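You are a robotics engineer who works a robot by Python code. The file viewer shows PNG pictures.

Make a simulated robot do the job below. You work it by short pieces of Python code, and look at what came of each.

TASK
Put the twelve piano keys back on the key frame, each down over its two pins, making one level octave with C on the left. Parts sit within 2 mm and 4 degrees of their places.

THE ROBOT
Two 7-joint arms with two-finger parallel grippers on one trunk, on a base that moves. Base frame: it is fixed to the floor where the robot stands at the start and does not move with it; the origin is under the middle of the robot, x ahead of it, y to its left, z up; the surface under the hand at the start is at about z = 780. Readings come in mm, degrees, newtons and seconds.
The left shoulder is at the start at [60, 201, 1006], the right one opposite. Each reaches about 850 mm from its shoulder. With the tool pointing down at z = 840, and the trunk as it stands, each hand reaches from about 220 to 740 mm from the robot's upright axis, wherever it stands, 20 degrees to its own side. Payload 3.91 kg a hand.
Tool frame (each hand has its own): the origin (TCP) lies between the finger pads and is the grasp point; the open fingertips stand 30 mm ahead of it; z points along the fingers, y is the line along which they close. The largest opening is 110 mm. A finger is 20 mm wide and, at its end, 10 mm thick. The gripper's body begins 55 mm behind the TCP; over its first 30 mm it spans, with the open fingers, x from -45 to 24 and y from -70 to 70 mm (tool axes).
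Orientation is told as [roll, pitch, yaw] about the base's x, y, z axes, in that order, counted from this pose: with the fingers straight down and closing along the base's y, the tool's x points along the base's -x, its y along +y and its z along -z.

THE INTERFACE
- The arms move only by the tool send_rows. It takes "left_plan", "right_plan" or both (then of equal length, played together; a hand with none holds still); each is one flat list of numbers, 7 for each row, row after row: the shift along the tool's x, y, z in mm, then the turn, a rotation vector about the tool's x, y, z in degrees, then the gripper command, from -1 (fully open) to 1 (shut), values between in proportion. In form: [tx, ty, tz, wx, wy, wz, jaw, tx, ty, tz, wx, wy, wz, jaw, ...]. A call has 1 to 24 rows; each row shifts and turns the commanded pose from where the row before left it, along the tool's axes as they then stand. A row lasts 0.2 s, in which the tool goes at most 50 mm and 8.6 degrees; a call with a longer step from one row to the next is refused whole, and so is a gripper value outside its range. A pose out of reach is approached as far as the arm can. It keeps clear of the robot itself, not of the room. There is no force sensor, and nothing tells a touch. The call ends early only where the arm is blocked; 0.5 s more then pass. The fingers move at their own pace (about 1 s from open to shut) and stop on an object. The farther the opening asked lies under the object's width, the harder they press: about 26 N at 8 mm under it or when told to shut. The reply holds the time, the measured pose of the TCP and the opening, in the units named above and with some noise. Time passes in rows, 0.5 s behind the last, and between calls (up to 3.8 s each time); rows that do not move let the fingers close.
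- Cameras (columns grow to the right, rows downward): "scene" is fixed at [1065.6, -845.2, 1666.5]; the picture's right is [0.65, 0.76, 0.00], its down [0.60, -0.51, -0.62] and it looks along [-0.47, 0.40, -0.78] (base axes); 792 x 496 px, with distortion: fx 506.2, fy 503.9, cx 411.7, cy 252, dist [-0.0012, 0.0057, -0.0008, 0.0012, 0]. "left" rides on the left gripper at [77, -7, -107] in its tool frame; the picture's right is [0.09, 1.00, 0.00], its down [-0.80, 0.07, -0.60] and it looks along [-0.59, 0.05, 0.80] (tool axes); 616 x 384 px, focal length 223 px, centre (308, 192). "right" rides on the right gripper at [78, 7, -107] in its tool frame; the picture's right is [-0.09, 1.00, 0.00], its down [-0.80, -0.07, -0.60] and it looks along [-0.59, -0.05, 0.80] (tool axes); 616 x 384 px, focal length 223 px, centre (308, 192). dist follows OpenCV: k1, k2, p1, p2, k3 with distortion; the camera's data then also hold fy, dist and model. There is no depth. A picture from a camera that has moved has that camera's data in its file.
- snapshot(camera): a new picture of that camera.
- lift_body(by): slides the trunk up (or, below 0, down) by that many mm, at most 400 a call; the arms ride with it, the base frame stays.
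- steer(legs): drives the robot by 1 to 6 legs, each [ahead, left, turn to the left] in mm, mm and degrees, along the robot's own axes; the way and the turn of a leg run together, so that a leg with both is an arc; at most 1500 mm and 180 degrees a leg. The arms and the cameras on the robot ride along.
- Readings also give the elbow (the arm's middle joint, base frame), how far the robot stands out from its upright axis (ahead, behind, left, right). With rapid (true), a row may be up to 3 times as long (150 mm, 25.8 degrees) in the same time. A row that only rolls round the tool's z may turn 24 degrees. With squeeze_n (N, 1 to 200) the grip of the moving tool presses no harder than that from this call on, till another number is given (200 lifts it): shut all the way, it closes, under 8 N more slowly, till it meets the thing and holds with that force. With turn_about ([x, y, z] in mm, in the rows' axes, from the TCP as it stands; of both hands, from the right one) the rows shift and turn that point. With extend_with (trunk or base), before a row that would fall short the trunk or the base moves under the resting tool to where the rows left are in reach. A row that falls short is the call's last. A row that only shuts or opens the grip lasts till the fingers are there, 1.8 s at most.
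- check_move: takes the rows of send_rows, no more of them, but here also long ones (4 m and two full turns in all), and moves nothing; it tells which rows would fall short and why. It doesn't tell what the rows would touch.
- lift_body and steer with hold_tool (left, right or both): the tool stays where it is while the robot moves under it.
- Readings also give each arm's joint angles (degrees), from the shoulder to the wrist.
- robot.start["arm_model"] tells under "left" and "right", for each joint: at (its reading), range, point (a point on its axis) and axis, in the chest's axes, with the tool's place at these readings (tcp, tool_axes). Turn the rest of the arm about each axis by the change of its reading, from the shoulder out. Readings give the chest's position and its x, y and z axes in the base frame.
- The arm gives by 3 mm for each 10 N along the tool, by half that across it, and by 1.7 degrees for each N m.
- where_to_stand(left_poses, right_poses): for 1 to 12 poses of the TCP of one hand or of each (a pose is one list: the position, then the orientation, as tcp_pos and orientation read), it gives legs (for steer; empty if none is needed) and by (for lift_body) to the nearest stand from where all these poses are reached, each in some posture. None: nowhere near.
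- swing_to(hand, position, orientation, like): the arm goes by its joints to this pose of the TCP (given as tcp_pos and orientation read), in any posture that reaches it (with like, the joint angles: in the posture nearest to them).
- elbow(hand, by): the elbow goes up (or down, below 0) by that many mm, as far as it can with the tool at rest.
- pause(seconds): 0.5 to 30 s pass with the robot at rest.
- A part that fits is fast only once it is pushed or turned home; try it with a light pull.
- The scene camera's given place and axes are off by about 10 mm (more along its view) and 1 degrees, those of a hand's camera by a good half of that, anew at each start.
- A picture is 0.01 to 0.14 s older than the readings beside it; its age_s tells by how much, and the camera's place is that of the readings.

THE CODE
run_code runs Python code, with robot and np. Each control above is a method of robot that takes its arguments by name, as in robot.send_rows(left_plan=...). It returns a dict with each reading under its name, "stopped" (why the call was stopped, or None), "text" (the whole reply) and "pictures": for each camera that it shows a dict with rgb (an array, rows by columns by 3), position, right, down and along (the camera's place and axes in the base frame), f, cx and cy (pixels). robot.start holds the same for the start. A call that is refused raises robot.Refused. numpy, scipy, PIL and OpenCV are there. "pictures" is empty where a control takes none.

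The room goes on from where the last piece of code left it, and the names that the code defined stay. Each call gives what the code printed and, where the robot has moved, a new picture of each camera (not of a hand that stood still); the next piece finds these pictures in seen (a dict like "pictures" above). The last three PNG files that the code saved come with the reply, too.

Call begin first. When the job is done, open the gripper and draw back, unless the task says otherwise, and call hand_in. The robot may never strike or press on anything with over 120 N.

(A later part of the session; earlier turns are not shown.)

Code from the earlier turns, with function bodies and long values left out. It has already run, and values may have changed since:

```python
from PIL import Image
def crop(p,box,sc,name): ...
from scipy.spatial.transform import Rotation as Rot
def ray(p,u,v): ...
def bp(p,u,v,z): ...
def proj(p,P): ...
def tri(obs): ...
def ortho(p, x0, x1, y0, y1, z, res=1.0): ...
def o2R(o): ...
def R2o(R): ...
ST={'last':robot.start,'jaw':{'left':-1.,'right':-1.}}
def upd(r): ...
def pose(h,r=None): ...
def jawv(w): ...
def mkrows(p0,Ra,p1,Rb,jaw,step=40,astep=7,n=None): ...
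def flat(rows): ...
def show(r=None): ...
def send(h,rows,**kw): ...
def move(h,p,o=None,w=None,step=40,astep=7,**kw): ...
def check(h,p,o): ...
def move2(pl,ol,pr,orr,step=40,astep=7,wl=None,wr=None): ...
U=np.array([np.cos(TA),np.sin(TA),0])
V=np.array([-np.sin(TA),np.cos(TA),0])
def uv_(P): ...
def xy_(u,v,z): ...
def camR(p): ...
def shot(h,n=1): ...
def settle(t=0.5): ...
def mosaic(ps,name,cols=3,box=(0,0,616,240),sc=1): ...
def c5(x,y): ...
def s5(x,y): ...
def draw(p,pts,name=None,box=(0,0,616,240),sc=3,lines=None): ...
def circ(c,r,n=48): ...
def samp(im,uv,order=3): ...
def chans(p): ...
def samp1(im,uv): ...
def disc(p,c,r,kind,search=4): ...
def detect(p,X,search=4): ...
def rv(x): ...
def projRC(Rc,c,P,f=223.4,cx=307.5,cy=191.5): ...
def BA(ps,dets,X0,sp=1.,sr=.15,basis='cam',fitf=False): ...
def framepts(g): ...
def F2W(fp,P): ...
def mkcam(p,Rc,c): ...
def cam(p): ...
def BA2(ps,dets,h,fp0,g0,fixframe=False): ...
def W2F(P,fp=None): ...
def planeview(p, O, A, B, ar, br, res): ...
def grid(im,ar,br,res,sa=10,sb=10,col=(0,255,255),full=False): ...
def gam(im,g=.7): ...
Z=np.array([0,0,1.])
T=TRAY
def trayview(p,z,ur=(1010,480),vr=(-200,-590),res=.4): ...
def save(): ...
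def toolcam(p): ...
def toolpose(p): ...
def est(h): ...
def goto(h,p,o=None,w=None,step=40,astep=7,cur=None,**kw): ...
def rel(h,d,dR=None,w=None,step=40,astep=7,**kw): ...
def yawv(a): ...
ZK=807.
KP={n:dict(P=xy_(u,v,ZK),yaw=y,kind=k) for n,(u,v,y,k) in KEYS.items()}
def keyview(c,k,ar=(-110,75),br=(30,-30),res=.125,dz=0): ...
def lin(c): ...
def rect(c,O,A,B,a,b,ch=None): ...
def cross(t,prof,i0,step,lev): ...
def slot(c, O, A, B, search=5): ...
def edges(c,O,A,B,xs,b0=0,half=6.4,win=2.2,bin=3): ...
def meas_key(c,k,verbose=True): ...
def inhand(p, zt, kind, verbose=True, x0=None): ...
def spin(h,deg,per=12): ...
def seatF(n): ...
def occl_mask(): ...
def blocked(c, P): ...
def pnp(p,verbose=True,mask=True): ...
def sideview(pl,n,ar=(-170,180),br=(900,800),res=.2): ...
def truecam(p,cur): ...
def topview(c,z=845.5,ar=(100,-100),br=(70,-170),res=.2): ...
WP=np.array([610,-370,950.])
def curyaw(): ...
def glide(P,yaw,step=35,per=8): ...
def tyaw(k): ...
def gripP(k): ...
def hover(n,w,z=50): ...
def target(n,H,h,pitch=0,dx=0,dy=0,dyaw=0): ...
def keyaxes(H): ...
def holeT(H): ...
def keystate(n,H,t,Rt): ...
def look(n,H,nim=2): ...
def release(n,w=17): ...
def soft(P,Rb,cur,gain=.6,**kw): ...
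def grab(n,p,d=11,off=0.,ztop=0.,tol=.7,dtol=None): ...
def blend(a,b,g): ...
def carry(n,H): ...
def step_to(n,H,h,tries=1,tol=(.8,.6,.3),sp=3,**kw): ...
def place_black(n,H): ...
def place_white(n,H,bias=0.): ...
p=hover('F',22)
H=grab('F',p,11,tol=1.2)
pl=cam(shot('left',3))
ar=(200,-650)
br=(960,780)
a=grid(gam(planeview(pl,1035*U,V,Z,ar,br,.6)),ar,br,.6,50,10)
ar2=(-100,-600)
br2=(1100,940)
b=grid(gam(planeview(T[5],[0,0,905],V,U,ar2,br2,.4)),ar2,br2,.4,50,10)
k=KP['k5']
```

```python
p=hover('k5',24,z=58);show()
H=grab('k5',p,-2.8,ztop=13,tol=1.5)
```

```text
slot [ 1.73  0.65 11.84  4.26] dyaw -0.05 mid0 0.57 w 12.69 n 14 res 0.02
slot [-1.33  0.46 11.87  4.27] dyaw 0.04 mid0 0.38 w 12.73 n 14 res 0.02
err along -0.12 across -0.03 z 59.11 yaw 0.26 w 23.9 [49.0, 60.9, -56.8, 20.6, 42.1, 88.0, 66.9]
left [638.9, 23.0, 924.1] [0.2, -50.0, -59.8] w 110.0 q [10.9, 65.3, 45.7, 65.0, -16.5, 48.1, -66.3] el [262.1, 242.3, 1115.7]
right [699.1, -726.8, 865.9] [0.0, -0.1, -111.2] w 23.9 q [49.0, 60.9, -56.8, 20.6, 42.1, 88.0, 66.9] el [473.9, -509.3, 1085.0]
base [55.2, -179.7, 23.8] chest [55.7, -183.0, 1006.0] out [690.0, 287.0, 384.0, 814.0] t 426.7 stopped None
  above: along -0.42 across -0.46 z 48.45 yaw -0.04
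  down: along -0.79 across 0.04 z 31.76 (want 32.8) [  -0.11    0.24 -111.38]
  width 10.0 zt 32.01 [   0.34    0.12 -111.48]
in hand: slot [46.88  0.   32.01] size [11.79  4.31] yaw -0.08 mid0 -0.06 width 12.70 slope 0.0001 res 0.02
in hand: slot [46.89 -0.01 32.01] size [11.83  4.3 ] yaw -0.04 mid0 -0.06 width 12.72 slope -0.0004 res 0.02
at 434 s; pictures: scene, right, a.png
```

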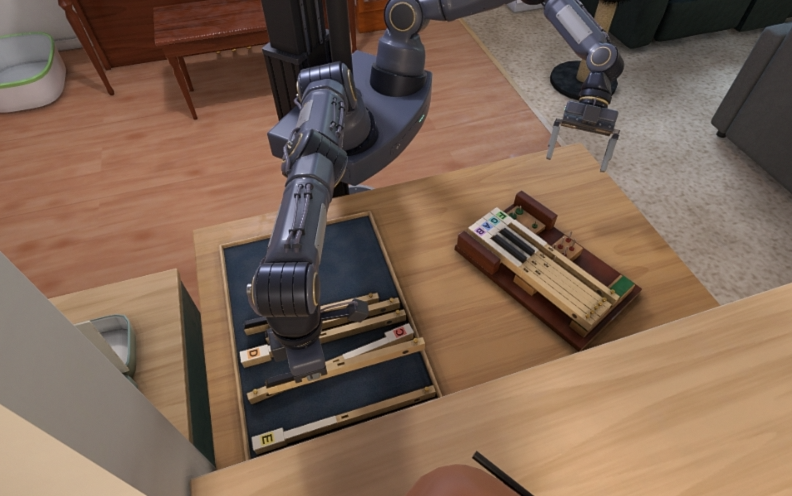

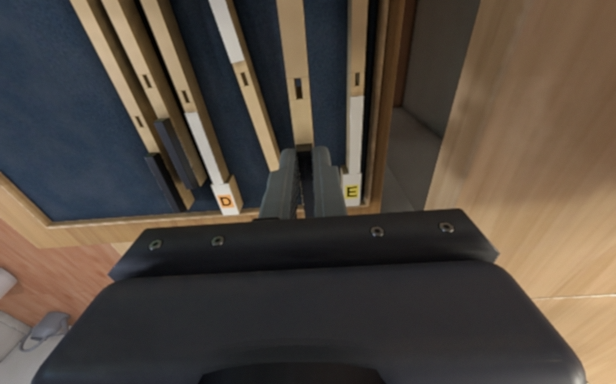

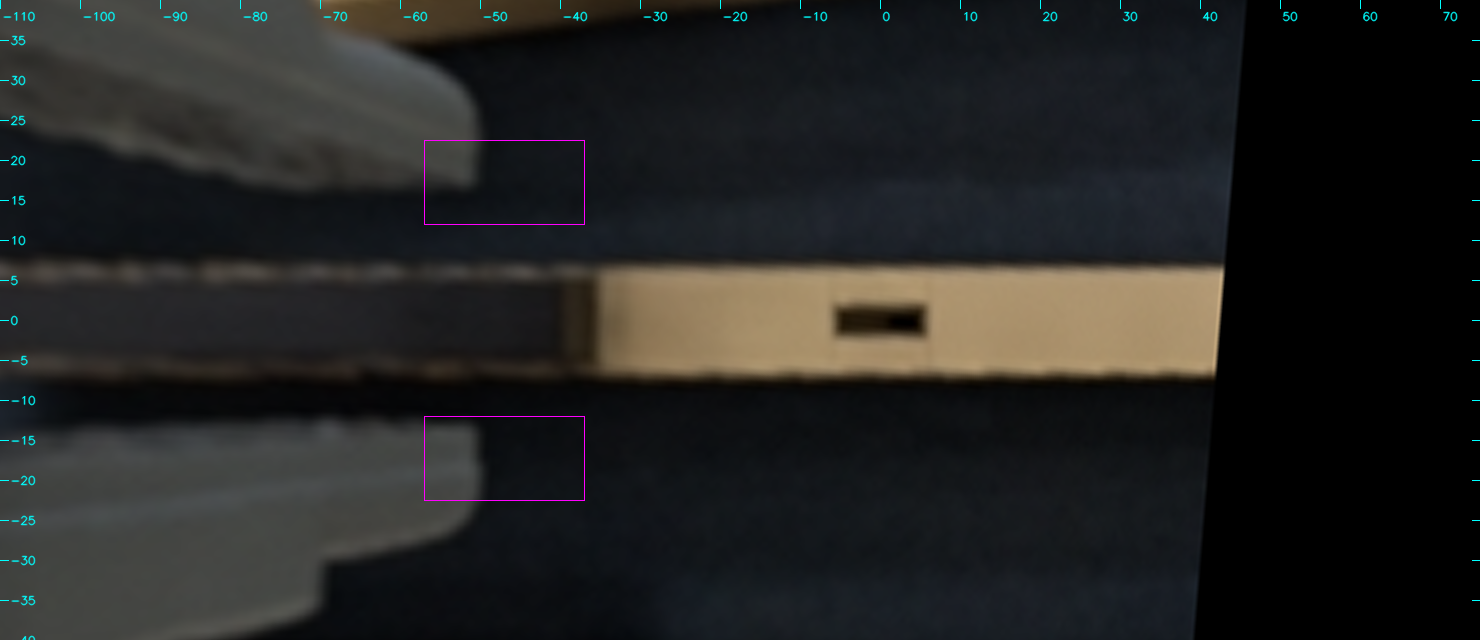

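```python
H['yaw']=-.05
carry('F#',H)
place_black('F#',H)
```

```text
F# dx -0.05 dy 0.17 h 54.79 | yaw -0.10 pitch 0.21 roll 0.09 | slot moved [-0.03 -0.04] kyaw 0.33 | vs reading [-0.12  0.1  -0.11]
   F# dx 0.71 dy -0.10 h 46.69 | yaw 0.19 pitch 0.04 roll 0.15 | slot moved [-0.02 -0.04] kyaw 0.29 | vs reading [-0.33 -0.03  0.53]
   F# dx 0.61 dy 0.73 h 41.00 | yaw 0.16 pitch 0.07 roll 0.19 | slot moved [-0.04 -0.05] kyaw 0.35 | vs reading [ 0.17 -0.03  0.48]
   F# dx 0.50 dy 0.39 h 35.89 | yaw 0.26 pitch 0.55 roll 0.04 | slot moved [-0.02 -0.05] kyaw 0.05 | vs reading [0.25 0.32 0.03]
   F# dx 0.06 dy 0.17 h 29.01 | yaw 0.08 pitch 1.21 roll 0.03 | slot moved [-0.01 -0.06] kyaw 0.01 | vs reading [-0.48  0.1   0.7 ]
   F# dx 0.84 dy -0.57 h 24.09 | yaw 0.16 pitch 1.15 roll 0.08 | slot moved [-0.   -0.06] kyaw 0.00 | vs reading [-0.17 -0.44 -0.01]
   F# dx 0.72 dy -0.27 h 17.95 | yaw 0.12 pitch 1.71 roll -0.03 | slot moved [-0.01 -0.07] kyaw -0.01 | vs reading [-0.18 -0.3  -0.33]
   F# dx 0.30 dy 0.24 h 11.06 | yaw -0.35 pitch 1.18 roll -0.27 | slot moved [-0.01 -0.04] kyaw -0.04 | vs reading [ 0.16 -0.35 -0.53]
   F# dx -0.51 dy 0.32 h 5.25 | yaw 0.10 pitch 0.20 roll -0.14 | slot moved [ 0.01 -0.03] kyaw -0.08 | vs reading [ 0.71 -0.44 -0.01]
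   F# dx 0.39 dy 0.35 h 2.01 | yaw -0.01 pitch -0.04 roll 0.10 | slot moved [-0.02 -0.01] kyaw -0.03 | vs reading [-0.52  0.32 -0.15]
opened 16.1
pnp n 5 corr [-0.22  0.12 -0.11 -0.    0.    0.01] rms 0.05
at 463 s; pictures: scene, right, b.png, a.png
```

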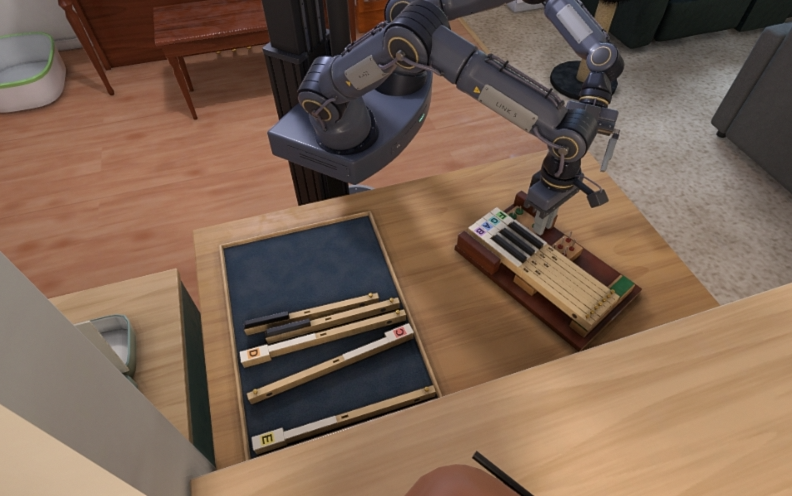

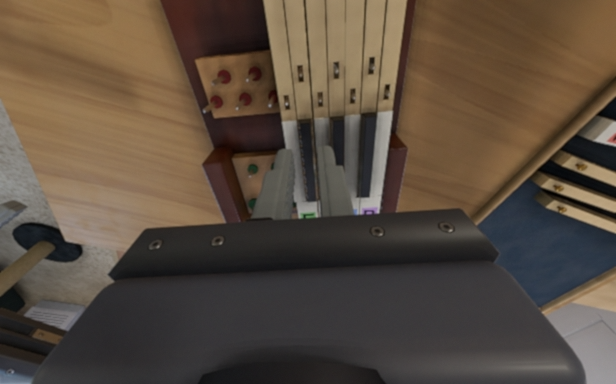

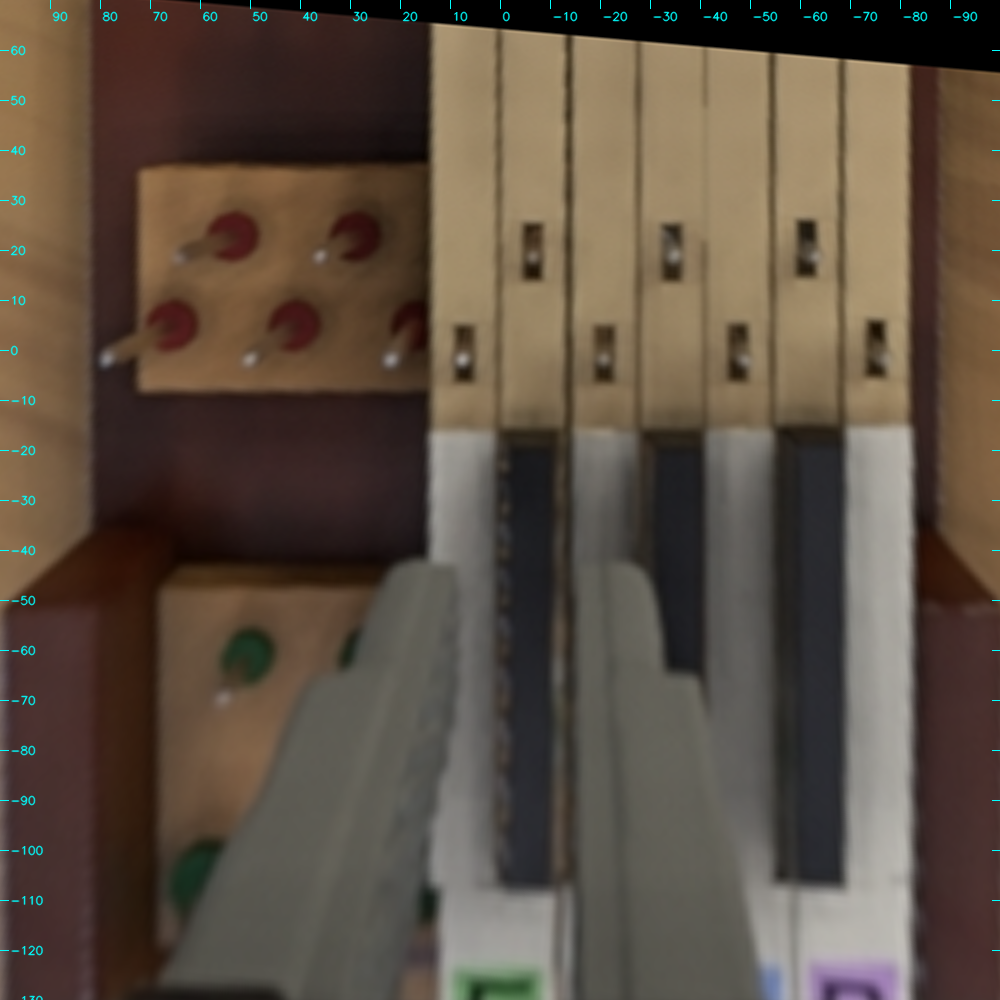

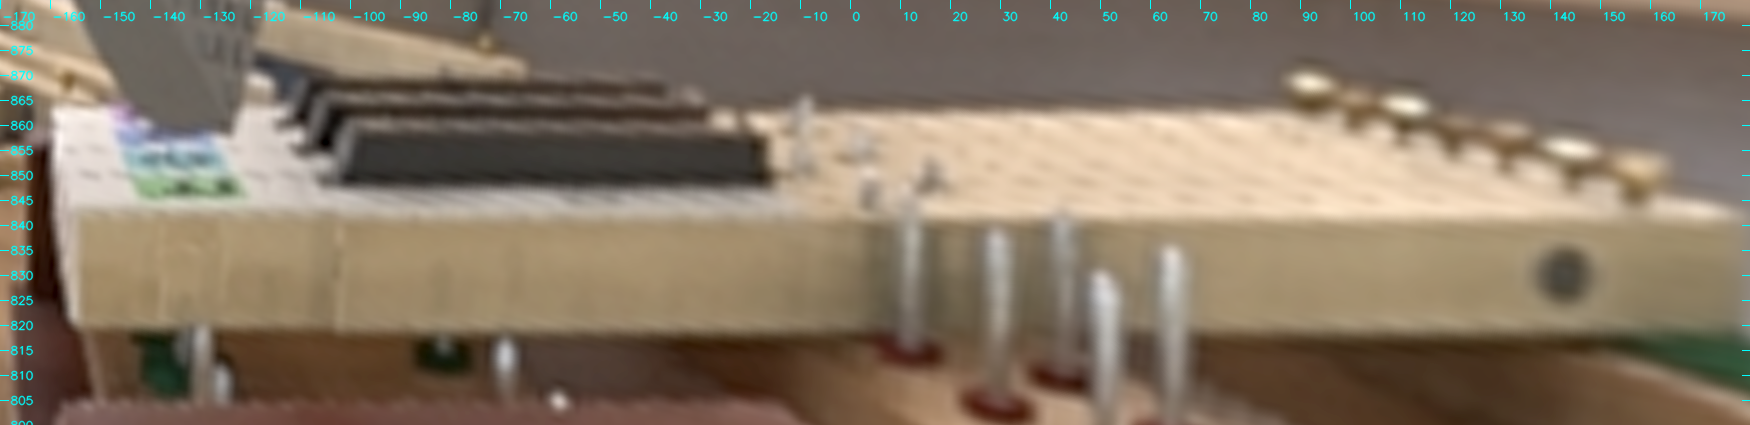

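```python
kE=KP['E'];s_=slot(p,kE['P'],yawv(kE['yaw']),yawv(kE['yaw']+90),4);print(s_)
kE=dict(kE,P=kE['P']+s_[0]*yawv(kE['yaw'])+s_[1]*yawv(kE['yaw']+90));KP['E']=kE;print(uv_(kE['P']))
Image.fromarray(keyview(p,kE,br=(40,-50))).save('c.png')
rel('right',[0,0,30]);ST['jaw']['right']=jawv(30)
glide(WP,82)
glide(xy_(820,-400,930),-111.4)
AL=16.
AX=yawv(kE['yaw']);FAR=yawv(kE['yaw']-90)
RE=Rot.from_rotvec(np.radians(AL)*-AX).as_matrix()@o2R([0,0,kE['yaw']-180])
if RE[:,2]@FAR<0: RE=Rot.from_rotvec(np.radians(AL)*AX).as_matrix()@o2R([0,0,kE['yaw']-180])
print(RE[:,2]@FAR,RE[:,1]@FAR)
def Epose(back):
    tip=KP['E']['P']*[1,1,0]-20*AX-1.5*FAR+[0,0,796.5]
    return tip-RE[:,2]*(30+back)
for b in(70,35,0): print(uv_(Epose(b)),check('right',Epose(b),RE))
goto('right',Epose(70)-40*FAR+[0,0,15],RE,step=25,astep=4)
goto('right',Epose(50),RE,step=12);settle();show()
pE=cam(shot('right',3));print(slot(pE,kE['P'],AX,-FAR,3))
Image.fromarray(keyview(pE,kE,br=(40,-50))).save('a.png')
```

```text
(np.float64(0.32584517658947565), np.float64(0.8323363159435482), np.float64(11.788718487743523), np.float64(4.340986745001417))
[ 976.16 -372.69  807.  ]
0.2756373558169992 0.961261695938319
[ 947.45 -393.19  892.63] every row is in reach
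[ 957.1  -393.02  858.98] every row is in reach
[ 966.74 -392.86  825.34] every row is in reach
left [639.0, 23.1, 922.6] [0.3, -49.8, -59.9] w 110.0 q [10.9, 65.3, 45.7, 65.0, -16.5, 48.1, -66.3] el [262.0, 244.0, 1117.7]
right [731.1, -726.3, 873.8] [16.2, 0.2, -111.6] w 29.9 q [38.5, 57.0, -65.5, 40.4, 55.0, 67.7, 57.4] el [482.5, -466.8, 1116.5]
base [55.2, -179.7, 23.8] chest [56.1, -181.8, 1006.2] out [690.0, 287.0, 384.0, 815.0] t 476.7 stopped None
(np.float64(1.000770201364717), np.float64(-0.23236087914905035), np.float64(11.74262349294813), np.float64(4.357109269442878))
at 477 s; pictures: scene, right, c.png, a.png
```

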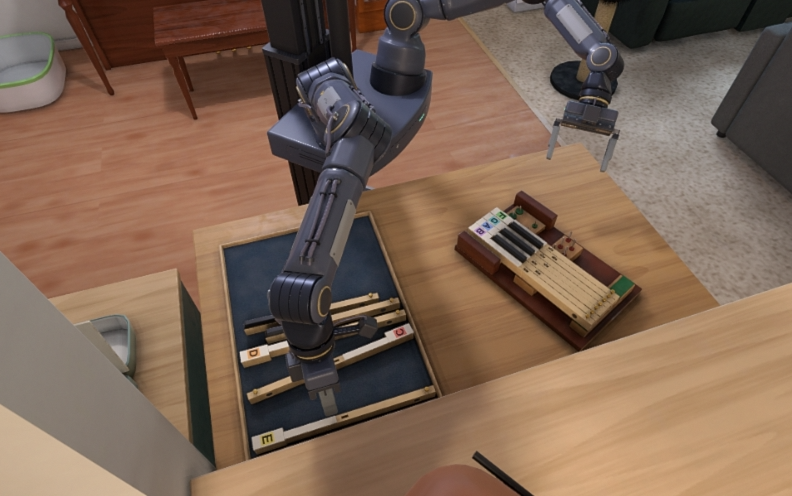

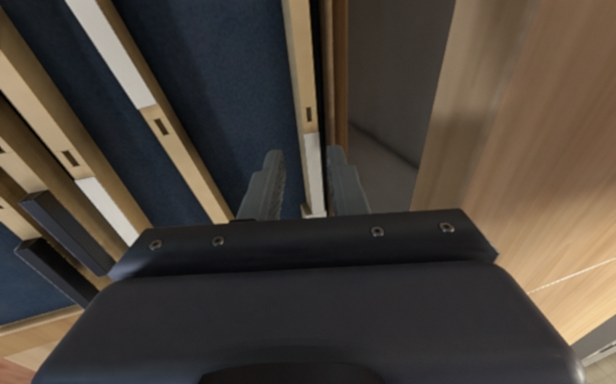

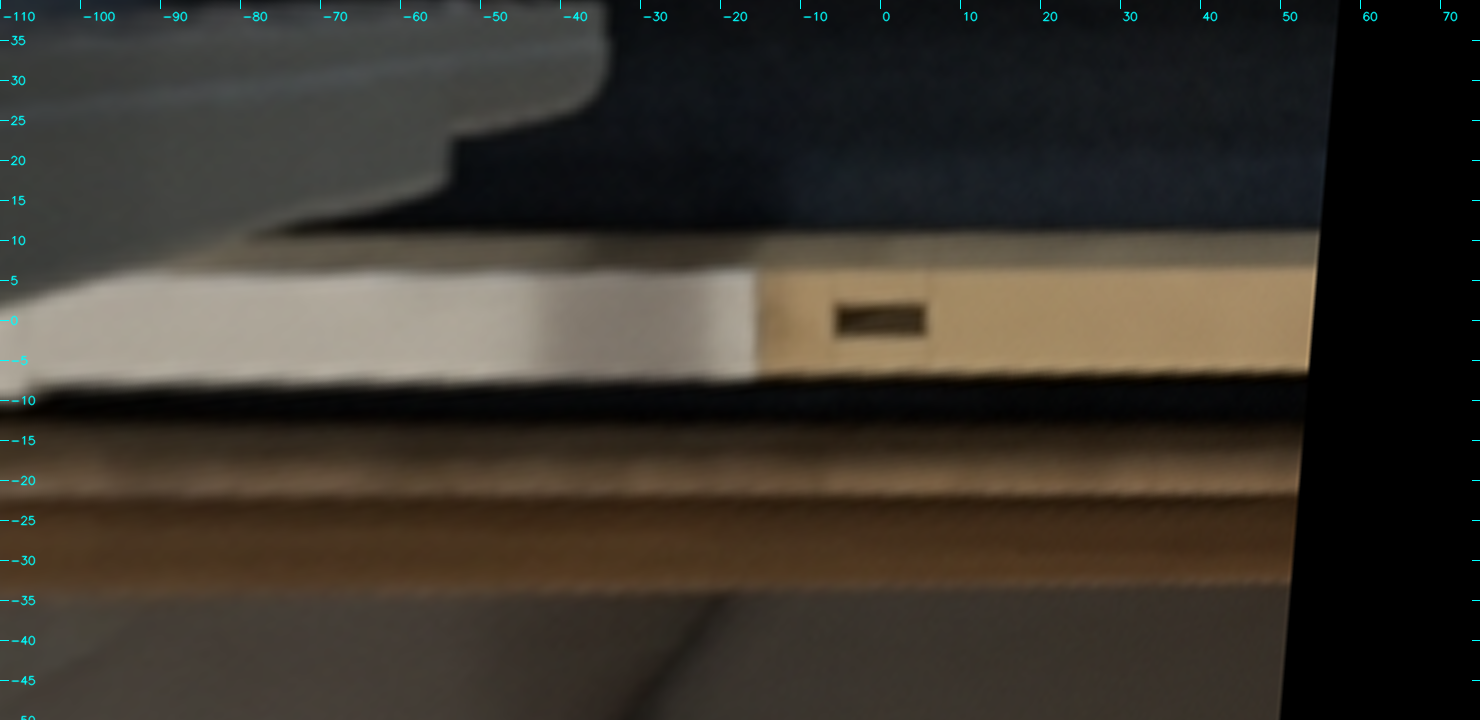

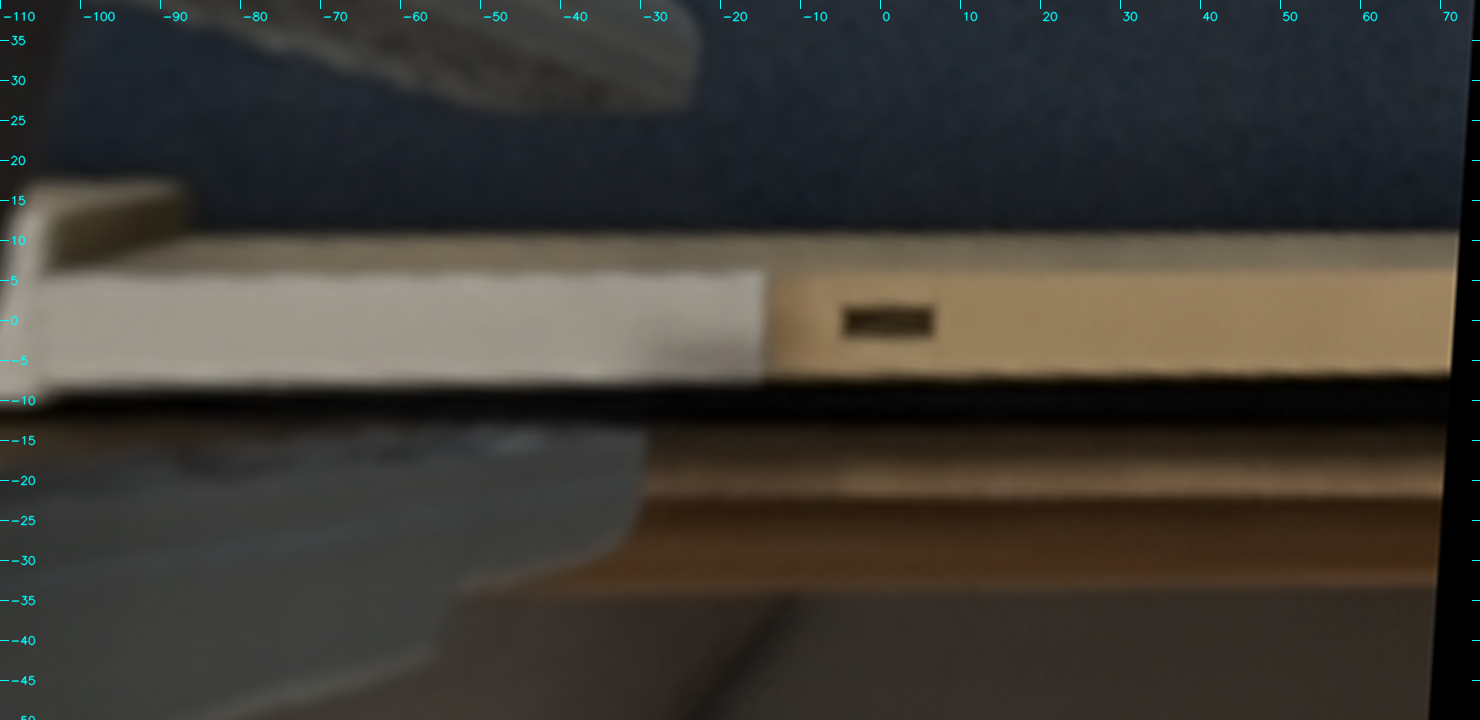

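```python
goto('right',Epose(22),RE,cur=toolpose(pE),step=6);settle()
pE=cam(shot('right',2));print(toolpose(pE)[0]-Epose(22),slot(pE,kE['P'],AX,-FAR,3))
soft(Epose(0),RE,toolpose(pE),step=4);settle()
pE=cam(shot('right',2));print(toolpose(pE)[0]-Epose(0),slot(pE,kE['P'],AX,-FAR,3));show()
ims=[pE]
if np.linalg.norm(toolpose(pE)[0]-Epose(0))<2.5:
    for w in(25,21,17,13,0):
        ST['jaw']['right']=jawv(w);send('right',[[0,0,0,0,0,0,jawv(w)]]);print(w,ST['last']['right_gripper_width'])
        ims.append(shot('right',1))
mosaic(ims,'a.png',cols=6,box=(250,0,370,230),sc=2.5)
```

```text
[-1.15  0.23  0.26] (np.float64(1.3610028100128546), np.float64(-0.19160686912352376), np.float64(11.711194075215499), np.float64(4.305346363197504))
[ 1.1  -0.14 -0.15] (np.float64(1.153126516743928), np.float64(-1.0940256737333265), np.float64(11.726833350361357), np.float64(4.270956334199024))
left [640.2, 23.1, 923.2] [0.2, -49.8, -59.8] w 110.0 q [10.9, 65.3, 45.7, 65.0, -16.5, 48.1, -66.3] el [262.0, 244.0, 1117.7]
right [744.7, -731.7, 825.1] [15.9, 0.1, -111.2] w 29.9 q [42.8, 62.8, -63.0, 34.2, 55.8, 65.5, 59.3] el [488.9, -479.6, 1080.9]
base [55.2, -179.7, 23.8] chest [56.2, -181.8, 1006.2] out [690.0, 287.0, 384.0, 825.0] t 480.5 stopped None
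25 24.9
21 21.1
17 16.9
13 27.2
0 11.9
at 486 s; pictures: scene, right, a.png
```

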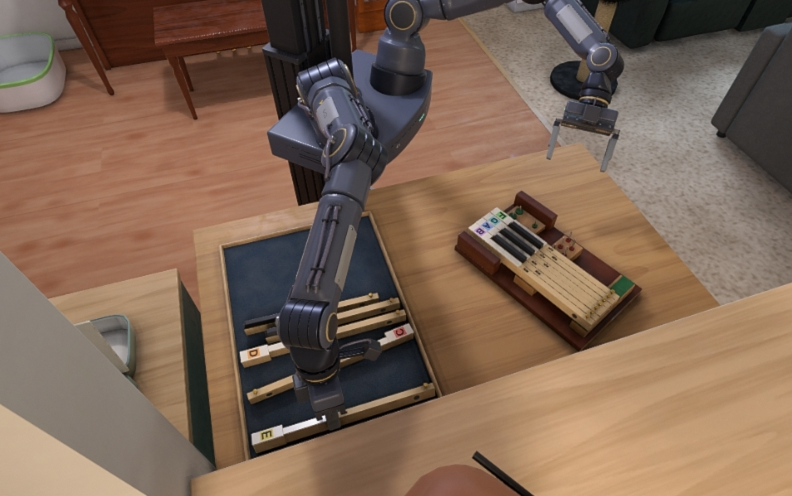

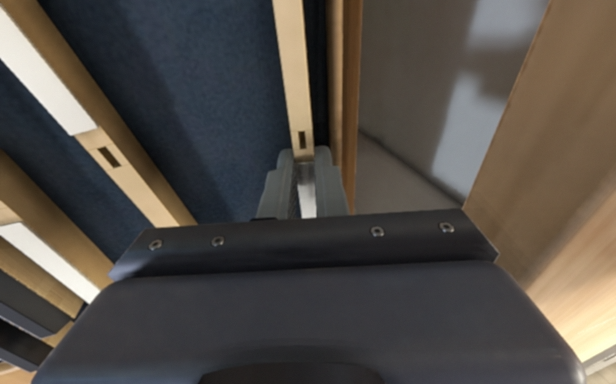

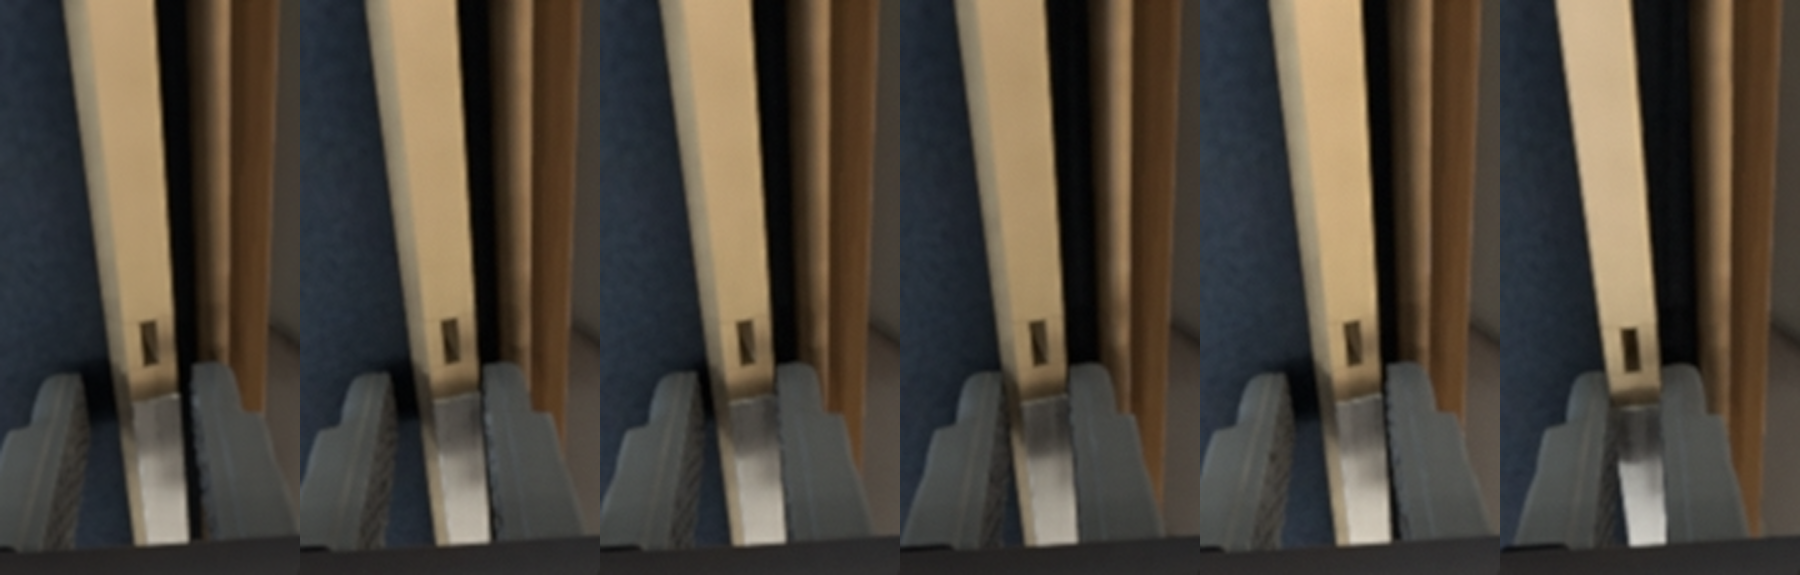

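```python
rel('right',-RE[:,2]*30,step=5);settle();inhand(shot('right',2),18,'w',x0=21)
rel('right',-RE[:,2]*50-20*FAR,step=15)
YE=68.6
PE=xy_(640,-378,ZK)
goto('right',PE-21*yawv(YE)+[0,0,90],[0,0,YE-180],step=25,astep=3);settle()
goto('right',PE-21*yawv(YE)+[0,0,35],[0,0,YE-180],step=12);settle();show()
pe=shot('right',3);He=inhand(pe,18,'w',x0=21)
pl=cam(shot('left',3))
t,Rt=toolpose(pe);print(t)
ar=(-170,180);br=(850,775)
Image.fromarray(grid(gam(planeview(cam(pe),[0,0,784],V,U,(-200,-560),(700,580),.3)),(-200,-560),(700,580),.3,20,20)).save('a.png')
```

```text
in hand: slot [20.27 -0.15 18.  ] size [11.83  4.32] yaw -0.00 mid0 0.08 width 12.81 slope 0.0016 res 0.02
left [640.1, 23.2, 923.2] [0.3, -50.0, -59.7] w 110.0 q [10.8, 65.3, 45.7, 64.8, -16.5, 48.2, -66.2] el [263.5, 239.5, 1117.1]
right [437.9, -613.2, 842.2] [0.1, 0.1, -111.3] w 11.9 q [10.1, 32.5, -78.8, 111.2, 41.4, 46.8, 28.8] el [407.0, -387.9, 1262.1]
base [55.2, -179.7, 23.8] chest [56.3, -184.2, 1005.2] out [690.0, 287.0, 384.0, 605.0] t 494.7 stopped None
in hand: slot [20.21 -0.18 18.  ] size [11.88  4.33] yaw -0.05 mid0 0.07 width 12.94 slope 0.0029 res 0.02
[ 438.56 -613.04  842.77]
at 495 s; pictures: scene, right, a.png
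```

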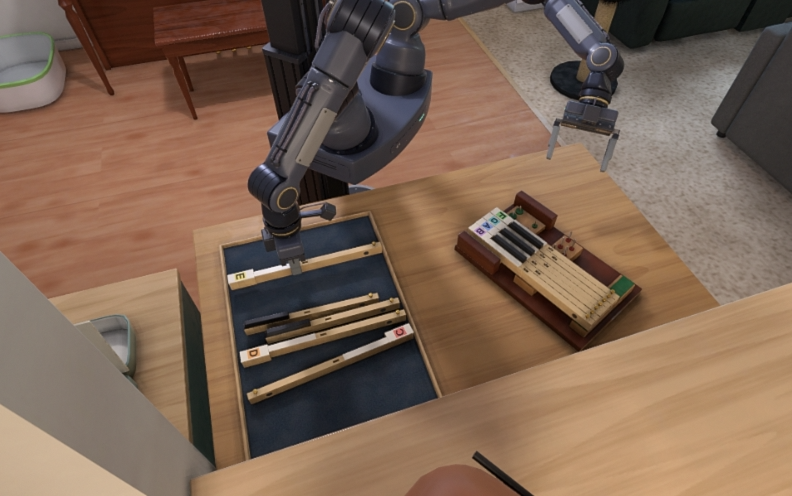

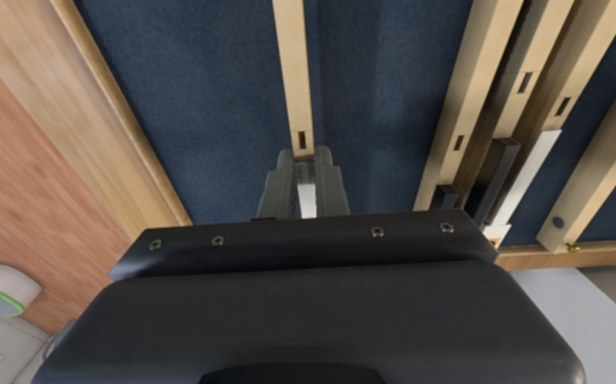

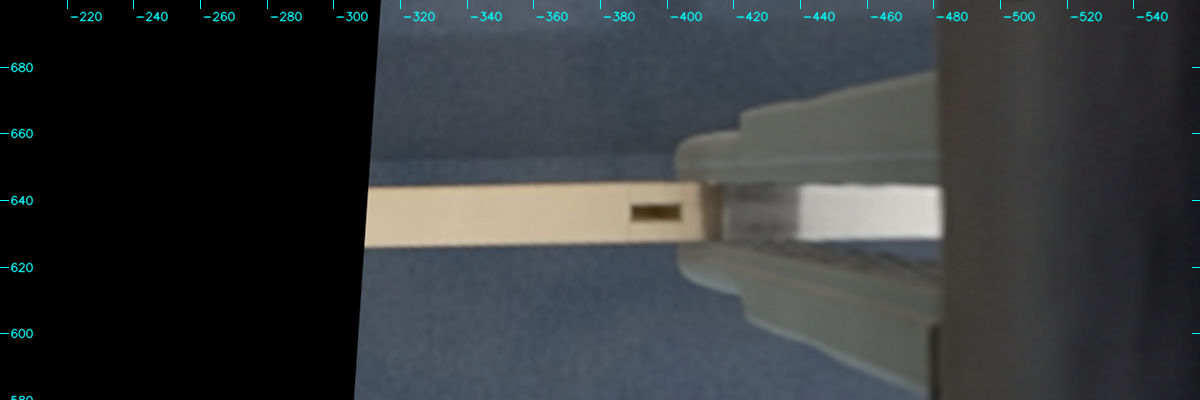

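```python
goto('right',PE-20.3*yawv(YE)+[0,0,17.7],[0,0,YE-180],cur=toolpose(pe),step=3);settle()
pe=shot('right',2);inhand(pe,18,'w',x0=21);print(toolpose(pe)[0])
ST['jaw']['right']=jawv(22);send('right',[[0,0,0,0,0,0,jawv(22)]]);settle()
rel('right',[0,0,25],step=6);settle()
KP['E']=dict(P=PE,yaw=YE,kind='w')
p=cam(shot('right',2));KP['E']=meas_key(p,KP['E'])
H=grab('E',p,5.5,tol=1.,dtol=.8)
```

```text
in hand: slot [20.23 -0.14 18.  ] size [11.89  4.28] yaw -0.01 mid0 0.09 width 12.85 slope 0.0025 res 0.02
[ 441.03 -612.89  823.91]
slot [-0.08 -1.34 11.79  4.22] dyaw -0.15 mid0 -1.40 w 12.79 n 14 res 0.02
  above: along 0.32 across -0.48 z 34.71 yaw -0.02
  down: along 0.08 across 0.34 z 24.55 (want 24.5) [  -0.2     0.03 -111.7 ]
  width 12.1 zt 24.50 [   0.21   -0.17 -111.63]
in hand: slot [29.33  0.01 24.5 ] size [11.82  4.23] yaw -0.06 mid0 -0.04 width 12.71 slope 0.0011 res 0.01
in hand: slot [29.3  -0.03 24.5 ] size [11.82  4.29] yaw -0.04 mid0 -0.06 width 12.77 slope 0.0003 res 0.01
at 508 s; pictures: scene, right
```

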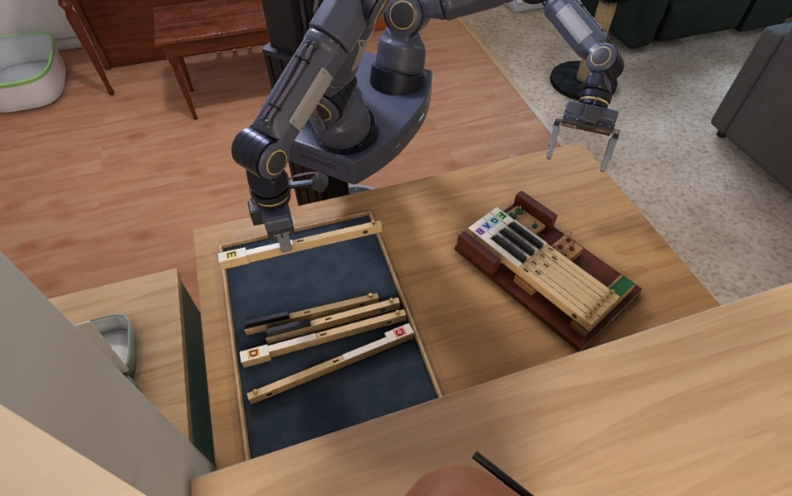

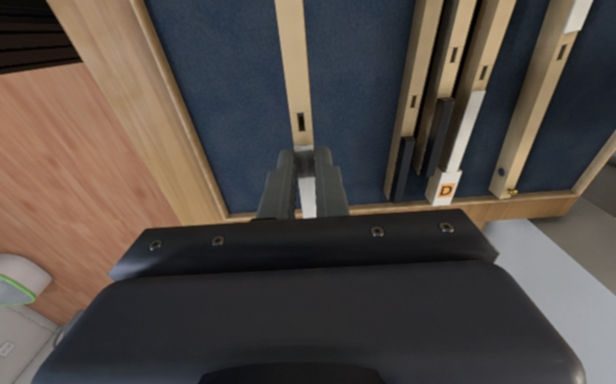

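```python
H['yaw']=-.05
carry('E',H)
ok=step_to('E',H,35,3,dy=.35,dx=-.2,pitch=1)
SV=[sideview(cam(shot('left',2)),'E',br=(895,805))]
for h,pitch,tr in((29.5,1.8,3),(25,2,1),(19,2,1),(13,2,1),(9.2,2,1)):
    if not ok: break
    ok=step_to('E',H,h,tr,pitch=pitch,dy=.35 if h>15 else .15,dx=-.2)
    if h in(19,9.2): SV.append(sideview(cam(shot('left',2)),'E',br=(895,805)))
Image.fromarray(np.vstack(SV)).save('a.png')
Image.fromarray(topview(truecam(ST['p'],ST['cur']),br=(70,-100))).save('b.png')
```

```text
E dx -0.19 dy -0.53 h 55.06 | yaw 0.55 pitch 0.11 roll -0.00 | slot moved [-0.03  0.03] kyaw -0.13 | vs reading [ 0.02  0.14 -0.05]
   E dx -0.24 dy -0.57 h 45.91 | yaw -0.02 pitch 0.02 roll 0.01 | slot moved [-0.02  0.04] kyaw -0.05 | vs reading [ 0.09 -0.41  0.08]
   E dx 0.57 dy -0.01 h 39.89 | yaw -0.04 pitch -0.10 roll 0.00 | slot moved [-0.02  0.03] kyaw -0.04 | vs reading [-0.66 -0.84  0.25]
   E dx -0.26 dy 0.21 h 34.39 | yaw -0.06 pitch 1.02 roll 0.27 | slot moved [-0.01  0.02] kyaw -0.03 | vs reading [-0.07 -0.4   0.13]
   E dx -0.47 dy 0.89 h 29.20 | yaw -0.03 pitch 1.58 roll 0.31 | slot moved [-0.01  0.03] kyaw -0.02 | vs reading [0.21 0.52 0.26]
   E dx -0.17 dy 0.39 h 24.25 | yaw -0.10 pitch 1.85 roll 0.02 | slot moved [-0.03  0.03] kyaw -0.01 | vs reading [-0.63 -0.07 -0.02]
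   E dx 0.74 dy 0.61 h 18.00 | yaw -0.11 pitch 1.63 roll 0.01 | slot moved [-0.01  0.03] kyaw -0.01 | vs reading [-0.45  0.28  0.45]
   E dx 0.53 dy 0.37 h 13.13 | yaw -0.14 pitch 2.29 roll -0.00 | slot moved [-0.01  0.01] kyaw 0.01 | vs reading [-0.34 -0.49 -0.01]
   E dx 0.10 dy 0.47 h 9.49 | yaw -0.11 pitch 2.31 roll -0.01 | slot moved [-0.01  0.  ] kyaw 0.01 | vs reading [ 0.39 -0.1   0.15]
at 530 s; pictures: scene, right, a.png, b.png
```

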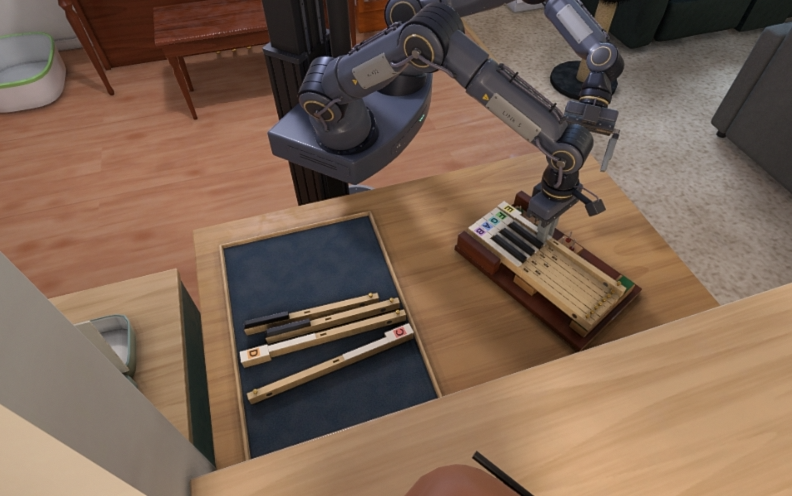

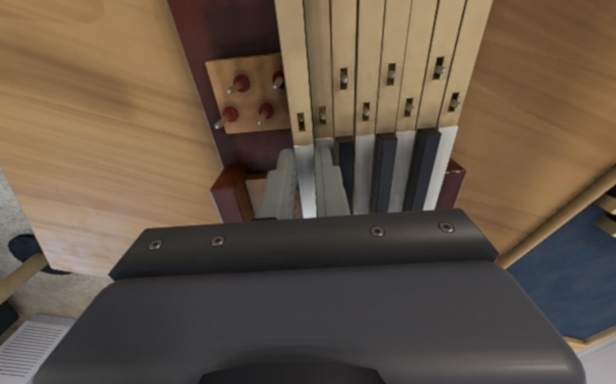

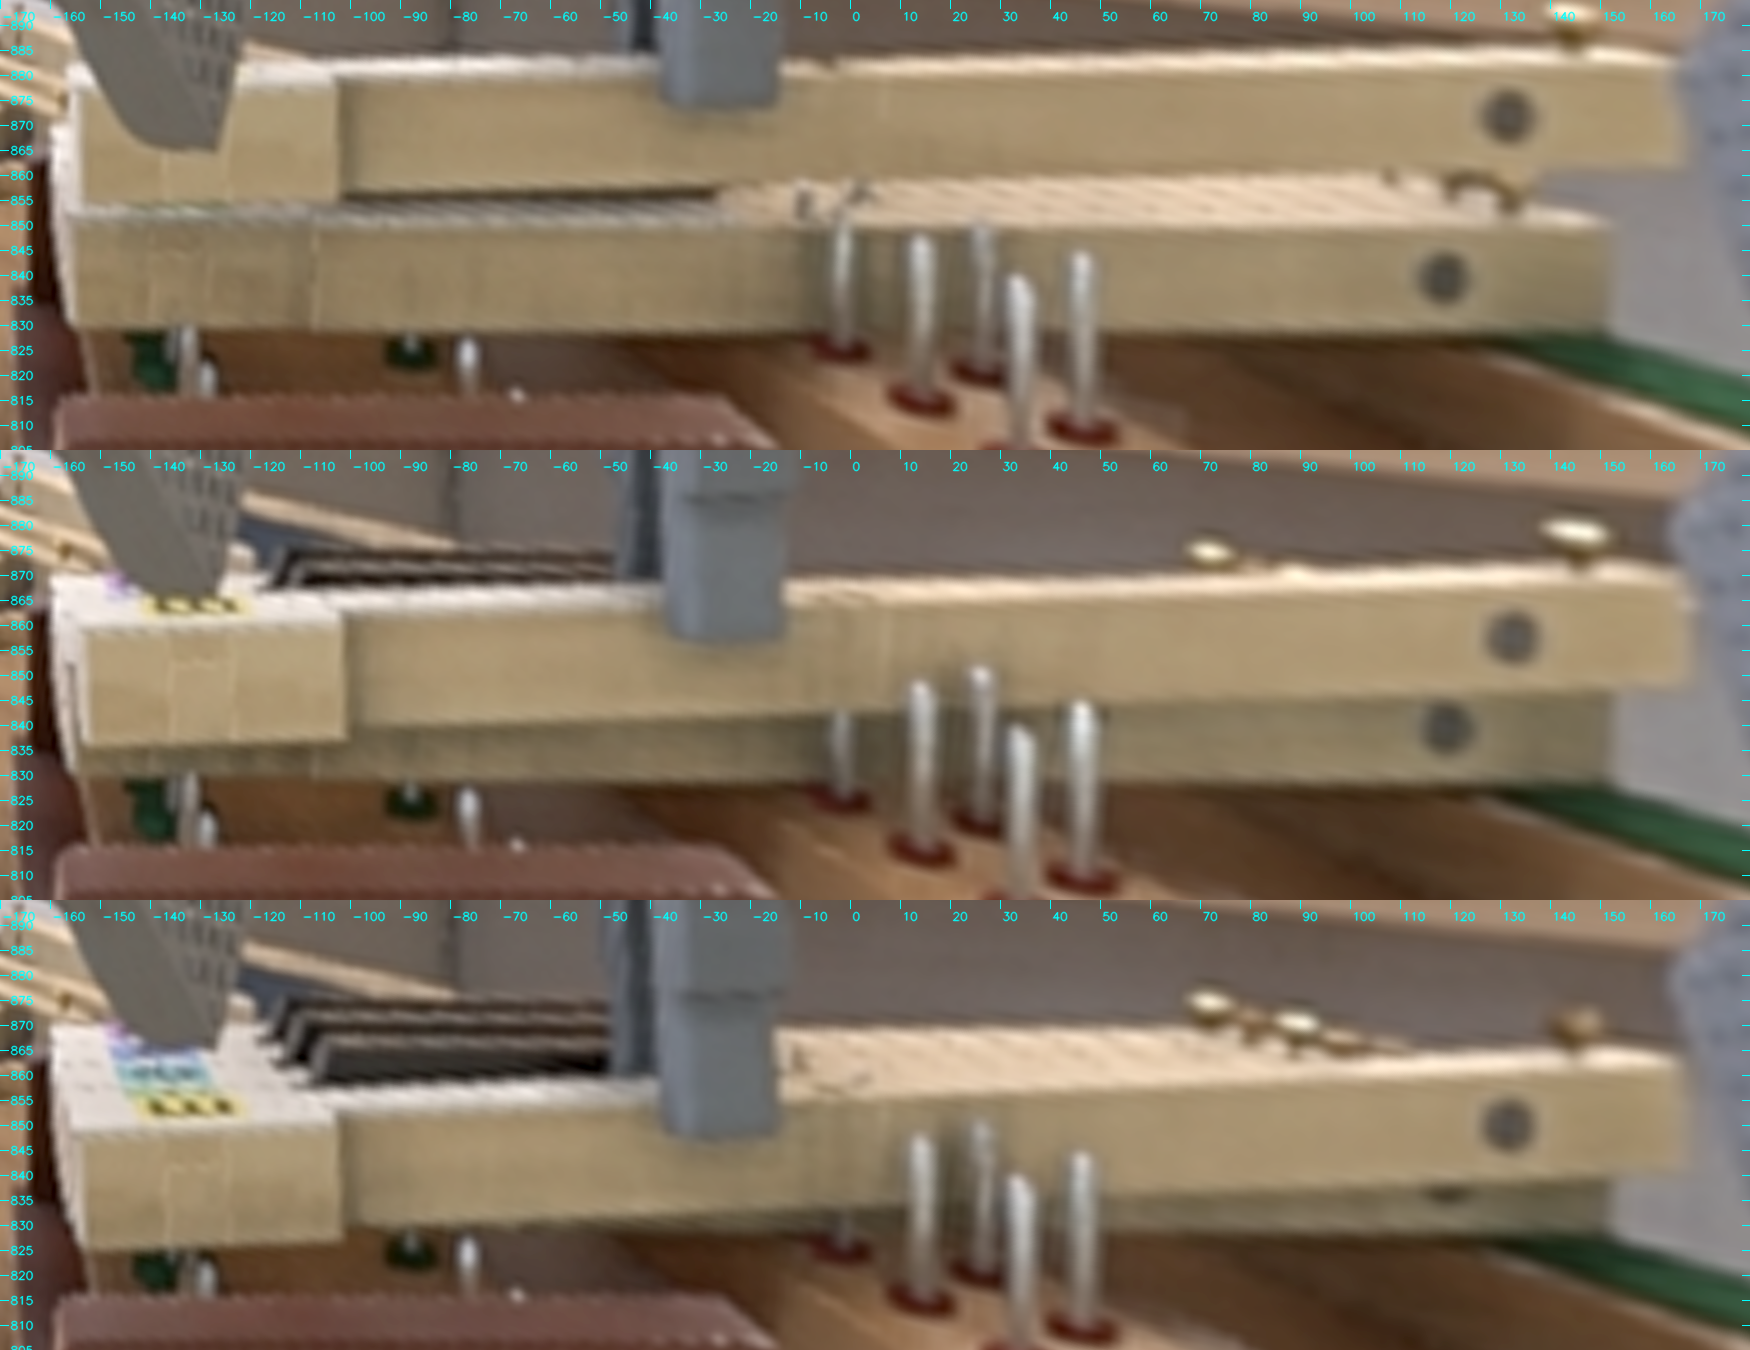

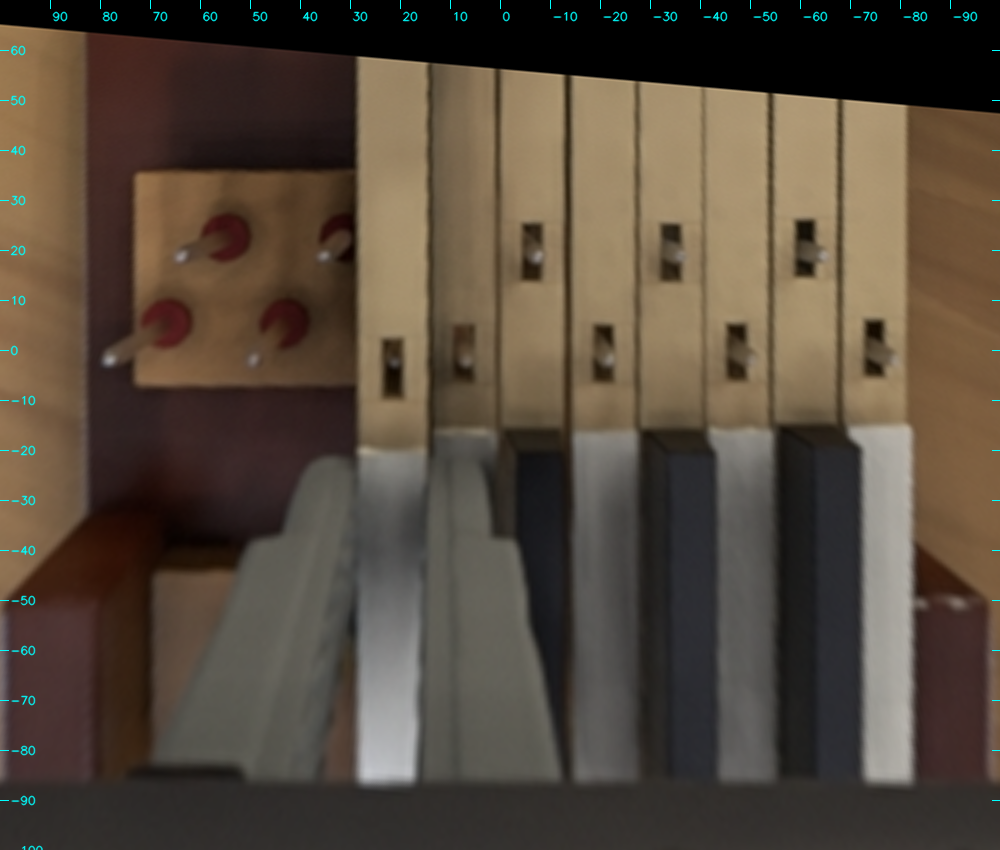

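```python
step_to('E',H,8.3,1,pitch=1.8,dy=0,dx=-.1)
release('E',17)
```

```text
E dx 0.23 dy 0.12 h 9.04 | yaw -0.29 pitch 1.86 roll 0.17 | slot moved [-0.01  0.  ] kyaw -0.00 | vs reading [-0.87 -0.55  0.13]
opened 17.1
pnp n 3 corr [-0.3  -0.45  0.09 -0.    0.    0.  ] rms 0.03
at 536 s; pictures: scene, right, b.png, a.png
```

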